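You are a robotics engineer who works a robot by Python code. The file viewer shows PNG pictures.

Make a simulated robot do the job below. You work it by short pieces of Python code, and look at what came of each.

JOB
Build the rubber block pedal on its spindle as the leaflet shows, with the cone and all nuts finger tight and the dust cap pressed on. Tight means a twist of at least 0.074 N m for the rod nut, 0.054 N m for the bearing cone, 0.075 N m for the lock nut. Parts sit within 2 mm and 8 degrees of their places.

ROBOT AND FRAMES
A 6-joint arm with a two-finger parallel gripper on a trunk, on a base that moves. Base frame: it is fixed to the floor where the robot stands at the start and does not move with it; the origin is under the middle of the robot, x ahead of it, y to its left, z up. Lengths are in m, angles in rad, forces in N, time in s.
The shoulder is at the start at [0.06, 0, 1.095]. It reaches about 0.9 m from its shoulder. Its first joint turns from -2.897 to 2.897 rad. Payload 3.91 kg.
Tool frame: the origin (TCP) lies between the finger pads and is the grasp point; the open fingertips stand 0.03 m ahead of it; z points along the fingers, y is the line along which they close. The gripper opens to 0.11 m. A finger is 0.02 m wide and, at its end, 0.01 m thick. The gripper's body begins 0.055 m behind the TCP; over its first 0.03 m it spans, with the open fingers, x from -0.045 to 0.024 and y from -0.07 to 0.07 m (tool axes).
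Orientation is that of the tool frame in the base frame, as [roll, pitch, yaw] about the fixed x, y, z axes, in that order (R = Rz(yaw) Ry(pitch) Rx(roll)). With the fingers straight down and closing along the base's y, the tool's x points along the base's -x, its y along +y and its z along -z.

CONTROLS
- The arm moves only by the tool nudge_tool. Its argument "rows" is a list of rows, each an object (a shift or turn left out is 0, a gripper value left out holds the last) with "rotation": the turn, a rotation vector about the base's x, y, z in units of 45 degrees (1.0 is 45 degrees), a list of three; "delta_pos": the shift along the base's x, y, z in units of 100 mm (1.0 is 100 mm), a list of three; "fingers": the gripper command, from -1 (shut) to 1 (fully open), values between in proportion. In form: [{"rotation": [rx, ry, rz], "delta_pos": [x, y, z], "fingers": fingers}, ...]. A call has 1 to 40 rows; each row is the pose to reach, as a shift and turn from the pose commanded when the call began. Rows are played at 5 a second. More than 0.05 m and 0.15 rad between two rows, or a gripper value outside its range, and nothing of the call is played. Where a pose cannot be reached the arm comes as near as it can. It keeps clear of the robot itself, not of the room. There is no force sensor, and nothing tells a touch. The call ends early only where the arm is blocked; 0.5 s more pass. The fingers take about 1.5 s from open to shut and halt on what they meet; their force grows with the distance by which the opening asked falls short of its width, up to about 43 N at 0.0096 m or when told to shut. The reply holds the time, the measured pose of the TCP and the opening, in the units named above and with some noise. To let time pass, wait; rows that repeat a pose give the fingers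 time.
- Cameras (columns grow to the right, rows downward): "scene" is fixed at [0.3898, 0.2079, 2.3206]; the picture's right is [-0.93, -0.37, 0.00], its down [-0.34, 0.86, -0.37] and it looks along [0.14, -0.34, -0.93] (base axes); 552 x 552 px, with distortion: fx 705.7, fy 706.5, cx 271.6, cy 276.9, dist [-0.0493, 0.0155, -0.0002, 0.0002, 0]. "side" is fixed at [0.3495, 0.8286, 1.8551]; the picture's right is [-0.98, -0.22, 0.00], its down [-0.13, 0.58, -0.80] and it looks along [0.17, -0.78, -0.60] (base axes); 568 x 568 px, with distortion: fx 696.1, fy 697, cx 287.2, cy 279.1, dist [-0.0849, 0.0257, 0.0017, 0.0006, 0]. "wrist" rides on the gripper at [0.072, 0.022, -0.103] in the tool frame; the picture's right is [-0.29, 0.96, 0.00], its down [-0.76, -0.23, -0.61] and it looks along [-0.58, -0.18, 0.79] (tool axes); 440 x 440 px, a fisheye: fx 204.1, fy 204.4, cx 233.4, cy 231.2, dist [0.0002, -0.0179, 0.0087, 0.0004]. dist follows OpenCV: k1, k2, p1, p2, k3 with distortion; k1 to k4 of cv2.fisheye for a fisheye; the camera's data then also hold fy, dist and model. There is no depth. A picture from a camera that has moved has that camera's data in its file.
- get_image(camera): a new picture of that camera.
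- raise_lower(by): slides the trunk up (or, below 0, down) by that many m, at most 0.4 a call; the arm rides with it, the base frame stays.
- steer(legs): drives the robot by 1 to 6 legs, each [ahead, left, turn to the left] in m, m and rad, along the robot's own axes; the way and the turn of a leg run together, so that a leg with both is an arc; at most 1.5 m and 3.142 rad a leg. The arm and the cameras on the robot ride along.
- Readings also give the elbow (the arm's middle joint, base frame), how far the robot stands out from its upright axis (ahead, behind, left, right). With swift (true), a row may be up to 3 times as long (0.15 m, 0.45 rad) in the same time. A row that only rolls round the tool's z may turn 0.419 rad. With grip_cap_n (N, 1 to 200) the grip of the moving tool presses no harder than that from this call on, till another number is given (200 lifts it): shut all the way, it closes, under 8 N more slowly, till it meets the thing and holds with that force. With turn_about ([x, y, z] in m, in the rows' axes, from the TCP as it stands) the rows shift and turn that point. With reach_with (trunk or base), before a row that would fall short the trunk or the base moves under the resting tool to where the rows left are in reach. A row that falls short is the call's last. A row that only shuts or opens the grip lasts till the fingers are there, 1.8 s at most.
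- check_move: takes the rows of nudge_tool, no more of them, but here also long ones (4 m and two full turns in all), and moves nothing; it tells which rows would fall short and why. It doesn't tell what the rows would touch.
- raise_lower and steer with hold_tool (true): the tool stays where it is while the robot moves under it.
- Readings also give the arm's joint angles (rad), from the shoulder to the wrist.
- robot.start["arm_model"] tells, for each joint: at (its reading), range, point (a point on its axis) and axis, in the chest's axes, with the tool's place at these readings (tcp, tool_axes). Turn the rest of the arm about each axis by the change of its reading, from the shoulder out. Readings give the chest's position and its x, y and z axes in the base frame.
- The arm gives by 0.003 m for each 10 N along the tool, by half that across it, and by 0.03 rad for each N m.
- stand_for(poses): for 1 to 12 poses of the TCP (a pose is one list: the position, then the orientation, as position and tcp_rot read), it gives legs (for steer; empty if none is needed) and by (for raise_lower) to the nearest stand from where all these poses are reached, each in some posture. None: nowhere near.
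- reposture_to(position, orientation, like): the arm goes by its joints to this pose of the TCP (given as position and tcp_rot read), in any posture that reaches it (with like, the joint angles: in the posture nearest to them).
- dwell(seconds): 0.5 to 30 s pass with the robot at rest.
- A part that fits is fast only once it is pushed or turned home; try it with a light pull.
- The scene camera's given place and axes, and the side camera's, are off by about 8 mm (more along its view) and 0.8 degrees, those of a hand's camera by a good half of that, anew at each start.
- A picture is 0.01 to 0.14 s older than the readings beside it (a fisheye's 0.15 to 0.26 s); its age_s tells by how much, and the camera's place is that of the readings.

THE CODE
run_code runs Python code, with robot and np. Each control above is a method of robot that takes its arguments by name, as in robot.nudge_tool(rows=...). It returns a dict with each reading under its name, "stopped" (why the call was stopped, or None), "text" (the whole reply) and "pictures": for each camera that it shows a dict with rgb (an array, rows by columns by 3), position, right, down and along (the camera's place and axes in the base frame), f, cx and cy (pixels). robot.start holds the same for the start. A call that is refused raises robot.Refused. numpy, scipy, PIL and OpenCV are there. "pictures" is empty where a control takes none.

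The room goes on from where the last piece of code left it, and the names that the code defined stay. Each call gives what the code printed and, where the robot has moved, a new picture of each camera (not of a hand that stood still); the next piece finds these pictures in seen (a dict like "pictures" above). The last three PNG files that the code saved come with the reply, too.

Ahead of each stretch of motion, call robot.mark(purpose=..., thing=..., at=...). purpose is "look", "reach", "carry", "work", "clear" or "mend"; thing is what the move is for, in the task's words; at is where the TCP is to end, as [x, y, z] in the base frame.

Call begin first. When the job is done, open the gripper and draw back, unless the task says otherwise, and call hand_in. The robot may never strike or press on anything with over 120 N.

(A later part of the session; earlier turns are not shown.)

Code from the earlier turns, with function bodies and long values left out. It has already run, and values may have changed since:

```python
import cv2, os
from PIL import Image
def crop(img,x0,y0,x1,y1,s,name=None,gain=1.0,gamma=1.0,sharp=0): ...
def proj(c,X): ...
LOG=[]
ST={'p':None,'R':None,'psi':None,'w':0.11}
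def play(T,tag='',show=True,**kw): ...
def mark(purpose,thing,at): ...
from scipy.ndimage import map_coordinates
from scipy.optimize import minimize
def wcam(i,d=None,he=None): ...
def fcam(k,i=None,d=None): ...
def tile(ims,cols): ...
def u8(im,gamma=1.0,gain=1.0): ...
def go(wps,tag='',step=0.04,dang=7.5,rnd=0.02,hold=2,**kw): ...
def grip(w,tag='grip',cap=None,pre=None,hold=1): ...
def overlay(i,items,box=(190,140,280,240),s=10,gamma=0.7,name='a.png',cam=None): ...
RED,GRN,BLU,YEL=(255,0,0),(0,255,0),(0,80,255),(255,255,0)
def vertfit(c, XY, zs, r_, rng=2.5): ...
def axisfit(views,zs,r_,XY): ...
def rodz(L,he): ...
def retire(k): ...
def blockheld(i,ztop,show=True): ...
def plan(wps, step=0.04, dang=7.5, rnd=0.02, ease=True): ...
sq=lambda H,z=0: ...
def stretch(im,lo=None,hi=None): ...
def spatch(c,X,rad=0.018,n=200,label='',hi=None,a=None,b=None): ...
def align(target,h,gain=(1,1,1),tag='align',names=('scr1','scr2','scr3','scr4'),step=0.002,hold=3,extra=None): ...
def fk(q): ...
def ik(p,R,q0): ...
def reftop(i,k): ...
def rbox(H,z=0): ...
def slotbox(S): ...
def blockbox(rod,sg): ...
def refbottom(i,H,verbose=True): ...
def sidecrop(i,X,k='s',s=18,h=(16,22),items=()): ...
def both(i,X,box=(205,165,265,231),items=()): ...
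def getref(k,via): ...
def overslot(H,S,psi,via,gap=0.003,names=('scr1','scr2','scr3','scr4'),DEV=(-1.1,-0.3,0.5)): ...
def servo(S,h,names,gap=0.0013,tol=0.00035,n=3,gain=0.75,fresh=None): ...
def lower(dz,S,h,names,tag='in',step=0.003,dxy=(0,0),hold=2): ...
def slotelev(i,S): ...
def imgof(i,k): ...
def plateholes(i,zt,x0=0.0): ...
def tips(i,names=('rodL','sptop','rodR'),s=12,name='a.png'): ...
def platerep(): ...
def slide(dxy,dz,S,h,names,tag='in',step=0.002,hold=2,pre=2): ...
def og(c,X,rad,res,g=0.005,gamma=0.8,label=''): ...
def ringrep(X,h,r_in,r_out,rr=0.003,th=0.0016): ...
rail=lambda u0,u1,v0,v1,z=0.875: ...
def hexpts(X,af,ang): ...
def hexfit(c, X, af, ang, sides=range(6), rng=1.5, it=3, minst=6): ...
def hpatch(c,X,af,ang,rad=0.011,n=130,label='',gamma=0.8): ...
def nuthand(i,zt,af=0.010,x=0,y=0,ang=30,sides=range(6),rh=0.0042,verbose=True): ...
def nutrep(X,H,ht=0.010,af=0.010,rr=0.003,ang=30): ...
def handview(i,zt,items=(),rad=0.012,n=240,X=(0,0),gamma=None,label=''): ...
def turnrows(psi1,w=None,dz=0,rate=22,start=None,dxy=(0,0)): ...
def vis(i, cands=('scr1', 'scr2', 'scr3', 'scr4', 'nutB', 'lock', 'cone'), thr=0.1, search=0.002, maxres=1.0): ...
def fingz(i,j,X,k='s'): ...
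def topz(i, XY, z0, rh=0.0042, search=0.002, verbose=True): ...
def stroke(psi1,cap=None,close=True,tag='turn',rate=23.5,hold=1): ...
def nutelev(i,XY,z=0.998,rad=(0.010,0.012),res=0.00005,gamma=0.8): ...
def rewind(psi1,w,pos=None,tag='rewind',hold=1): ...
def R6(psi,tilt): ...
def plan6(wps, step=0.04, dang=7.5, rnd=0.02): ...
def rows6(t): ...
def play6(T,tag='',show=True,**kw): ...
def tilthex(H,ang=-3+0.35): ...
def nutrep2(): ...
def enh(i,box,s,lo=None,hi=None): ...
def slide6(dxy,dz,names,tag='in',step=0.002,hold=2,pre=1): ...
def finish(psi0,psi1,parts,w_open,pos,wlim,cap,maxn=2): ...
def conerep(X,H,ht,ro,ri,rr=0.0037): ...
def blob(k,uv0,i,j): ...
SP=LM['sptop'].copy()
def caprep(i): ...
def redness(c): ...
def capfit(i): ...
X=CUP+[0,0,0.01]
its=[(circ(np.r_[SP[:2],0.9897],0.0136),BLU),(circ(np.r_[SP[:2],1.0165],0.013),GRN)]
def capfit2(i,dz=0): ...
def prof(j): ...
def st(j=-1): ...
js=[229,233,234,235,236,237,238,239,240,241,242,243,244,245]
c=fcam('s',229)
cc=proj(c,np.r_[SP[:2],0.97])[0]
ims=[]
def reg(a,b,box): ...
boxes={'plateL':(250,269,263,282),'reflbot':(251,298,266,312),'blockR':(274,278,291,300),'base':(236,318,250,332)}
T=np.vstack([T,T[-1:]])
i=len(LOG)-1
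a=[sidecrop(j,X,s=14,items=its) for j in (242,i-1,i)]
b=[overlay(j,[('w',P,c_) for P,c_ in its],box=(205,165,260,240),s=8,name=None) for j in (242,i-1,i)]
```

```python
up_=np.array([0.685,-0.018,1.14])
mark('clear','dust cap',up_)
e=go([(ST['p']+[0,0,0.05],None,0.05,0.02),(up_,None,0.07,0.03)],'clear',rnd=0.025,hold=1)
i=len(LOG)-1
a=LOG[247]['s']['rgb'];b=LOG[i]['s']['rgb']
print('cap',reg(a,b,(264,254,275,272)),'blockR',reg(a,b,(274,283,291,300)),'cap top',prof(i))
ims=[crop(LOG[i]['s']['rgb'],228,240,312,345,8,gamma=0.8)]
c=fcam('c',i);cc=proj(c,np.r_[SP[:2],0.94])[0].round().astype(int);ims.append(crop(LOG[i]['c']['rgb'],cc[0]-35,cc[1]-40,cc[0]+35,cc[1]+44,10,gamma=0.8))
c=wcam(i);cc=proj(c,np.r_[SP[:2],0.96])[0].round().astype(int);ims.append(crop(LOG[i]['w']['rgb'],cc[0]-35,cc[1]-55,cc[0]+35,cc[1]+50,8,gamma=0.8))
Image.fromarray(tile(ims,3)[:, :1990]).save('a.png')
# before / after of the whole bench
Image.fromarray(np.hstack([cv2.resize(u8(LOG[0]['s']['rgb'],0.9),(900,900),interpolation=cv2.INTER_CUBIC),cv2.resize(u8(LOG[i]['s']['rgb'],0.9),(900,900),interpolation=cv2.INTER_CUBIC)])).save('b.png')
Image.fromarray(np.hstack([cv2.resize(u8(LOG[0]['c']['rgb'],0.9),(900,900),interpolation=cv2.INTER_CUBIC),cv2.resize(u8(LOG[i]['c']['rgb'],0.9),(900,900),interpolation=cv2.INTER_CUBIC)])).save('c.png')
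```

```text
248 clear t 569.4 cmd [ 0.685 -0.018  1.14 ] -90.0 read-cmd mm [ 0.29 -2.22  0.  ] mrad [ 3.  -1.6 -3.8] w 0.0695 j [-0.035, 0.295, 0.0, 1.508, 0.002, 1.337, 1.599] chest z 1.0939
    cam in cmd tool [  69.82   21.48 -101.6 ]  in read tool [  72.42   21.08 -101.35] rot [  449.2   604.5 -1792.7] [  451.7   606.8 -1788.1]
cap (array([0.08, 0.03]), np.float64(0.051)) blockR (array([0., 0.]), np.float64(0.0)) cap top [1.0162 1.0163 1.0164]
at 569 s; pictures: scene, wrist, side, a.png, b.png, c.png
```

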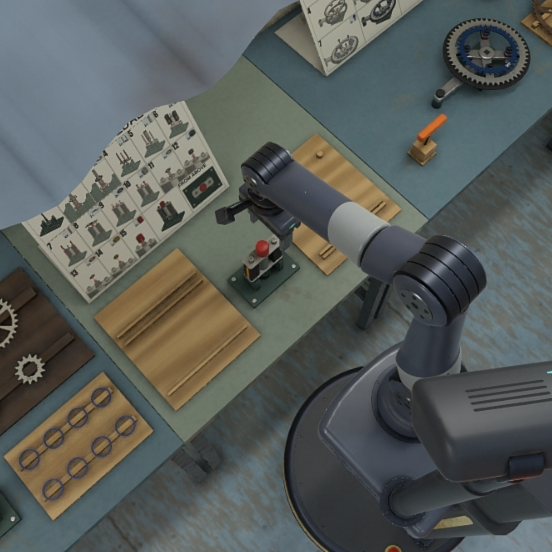

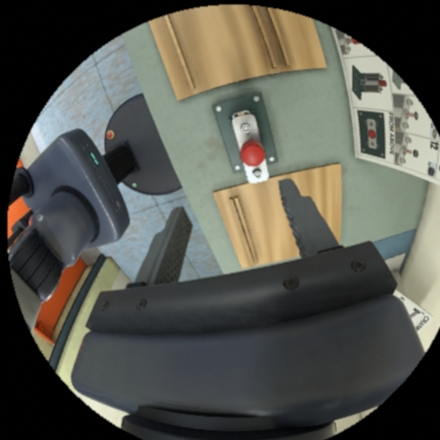

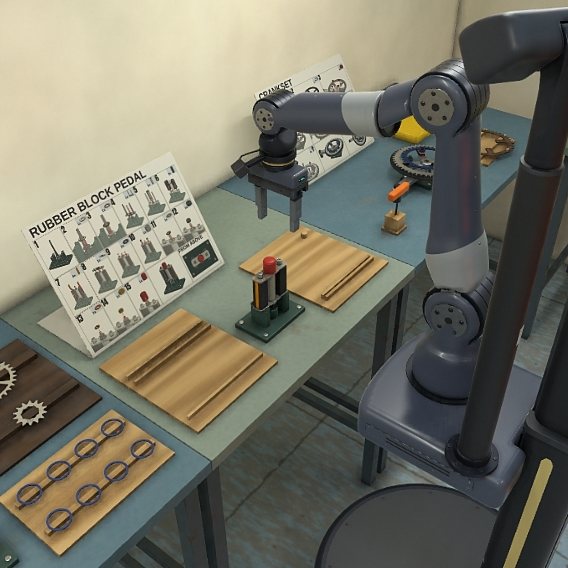

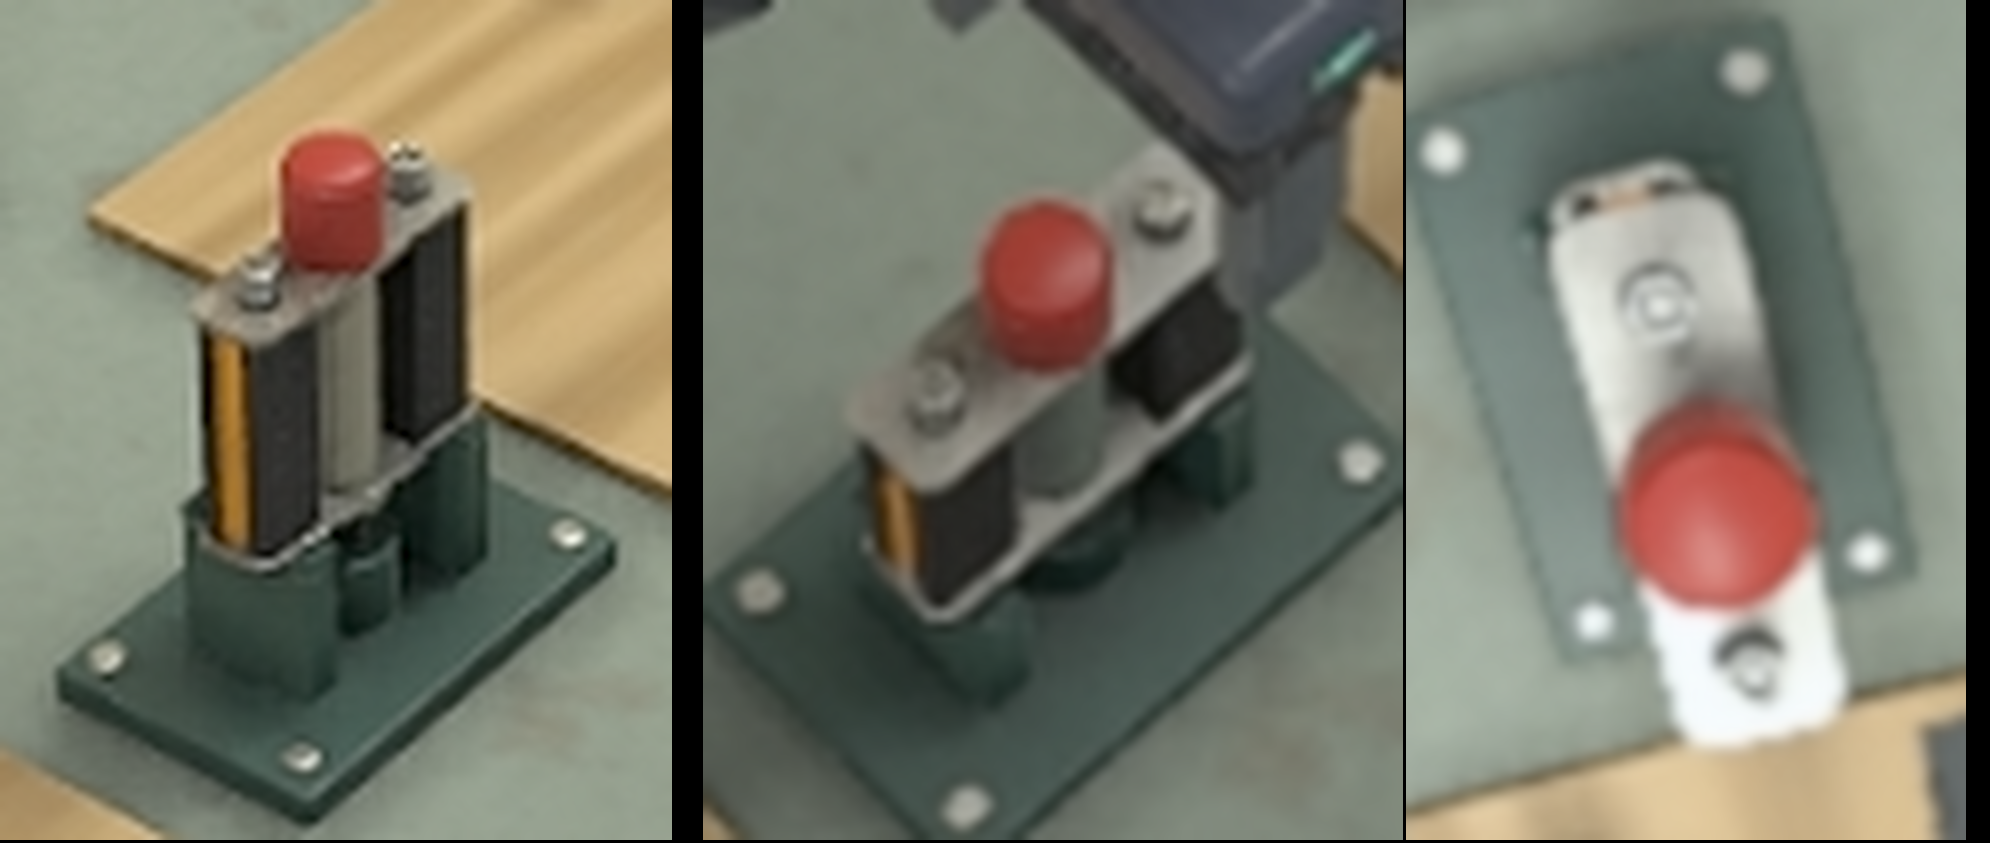

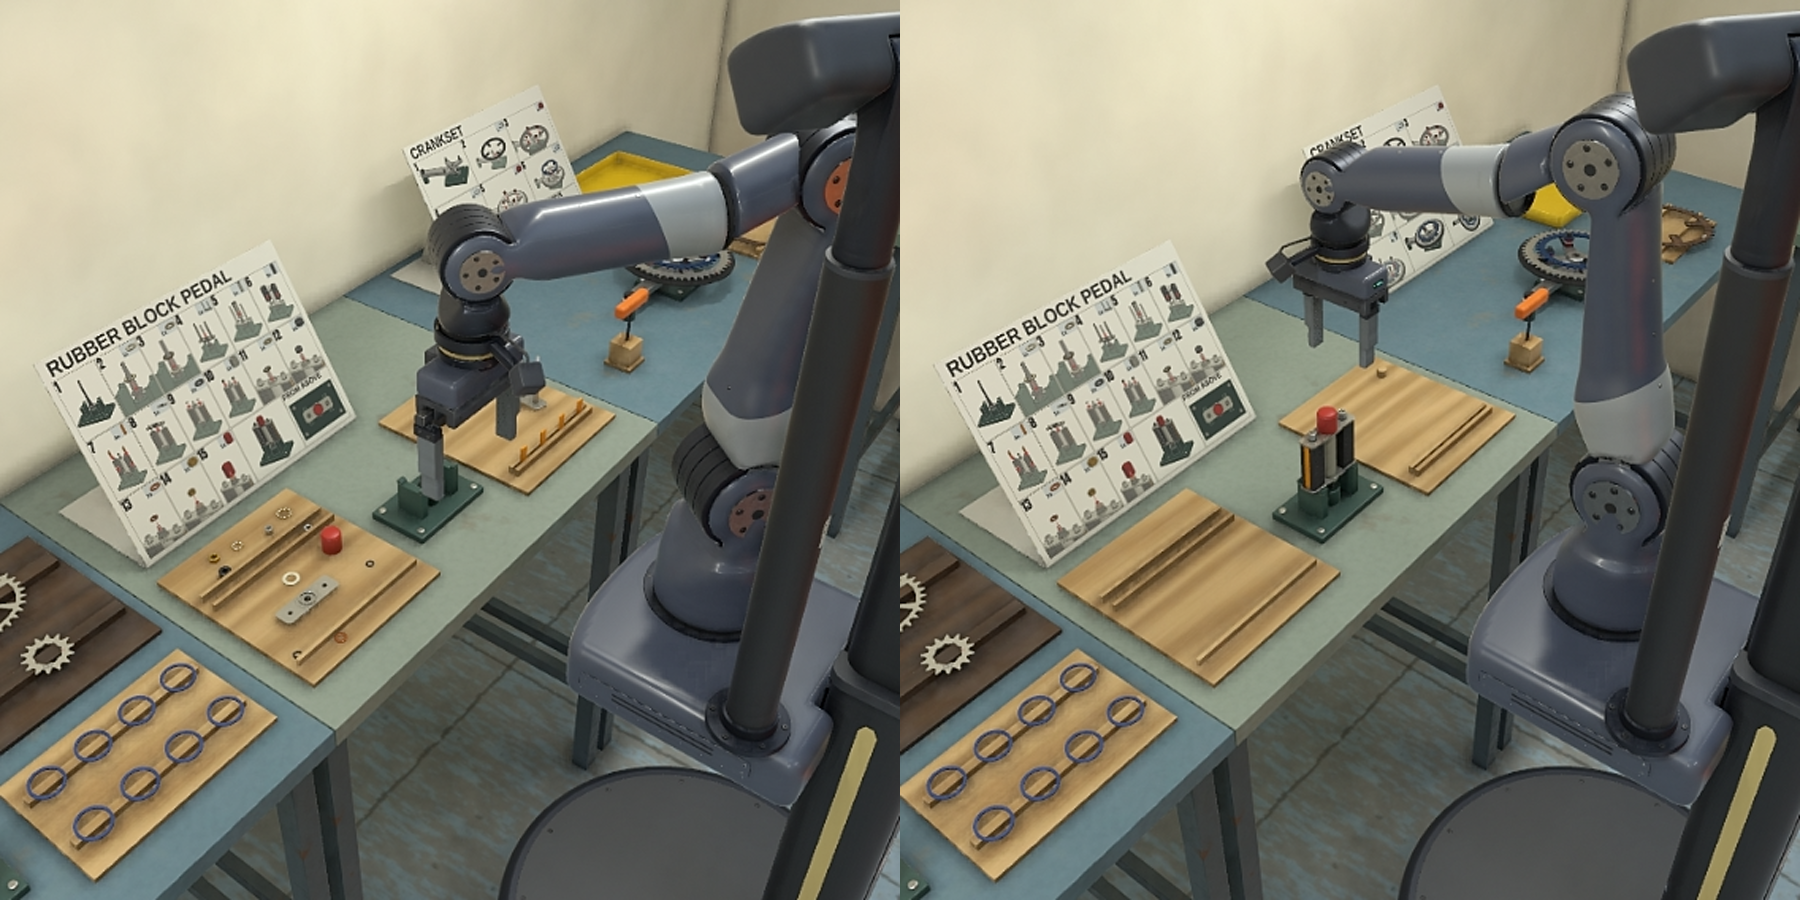

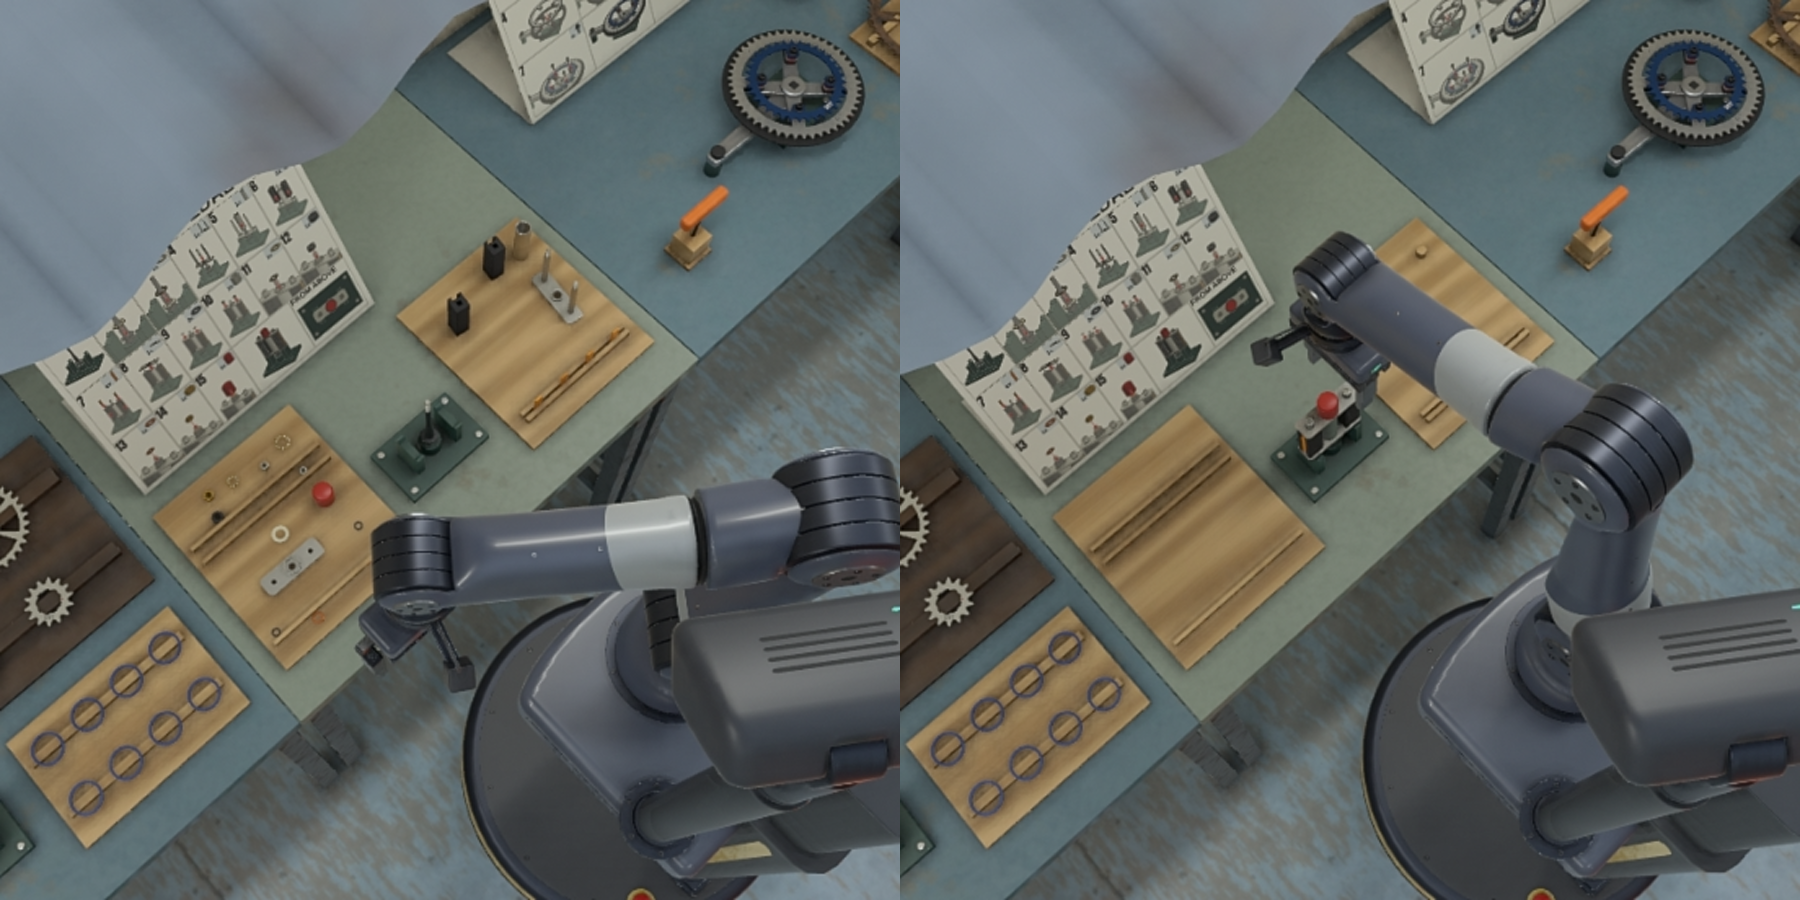

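Request:
hand_in()

```text
Handed in.
```

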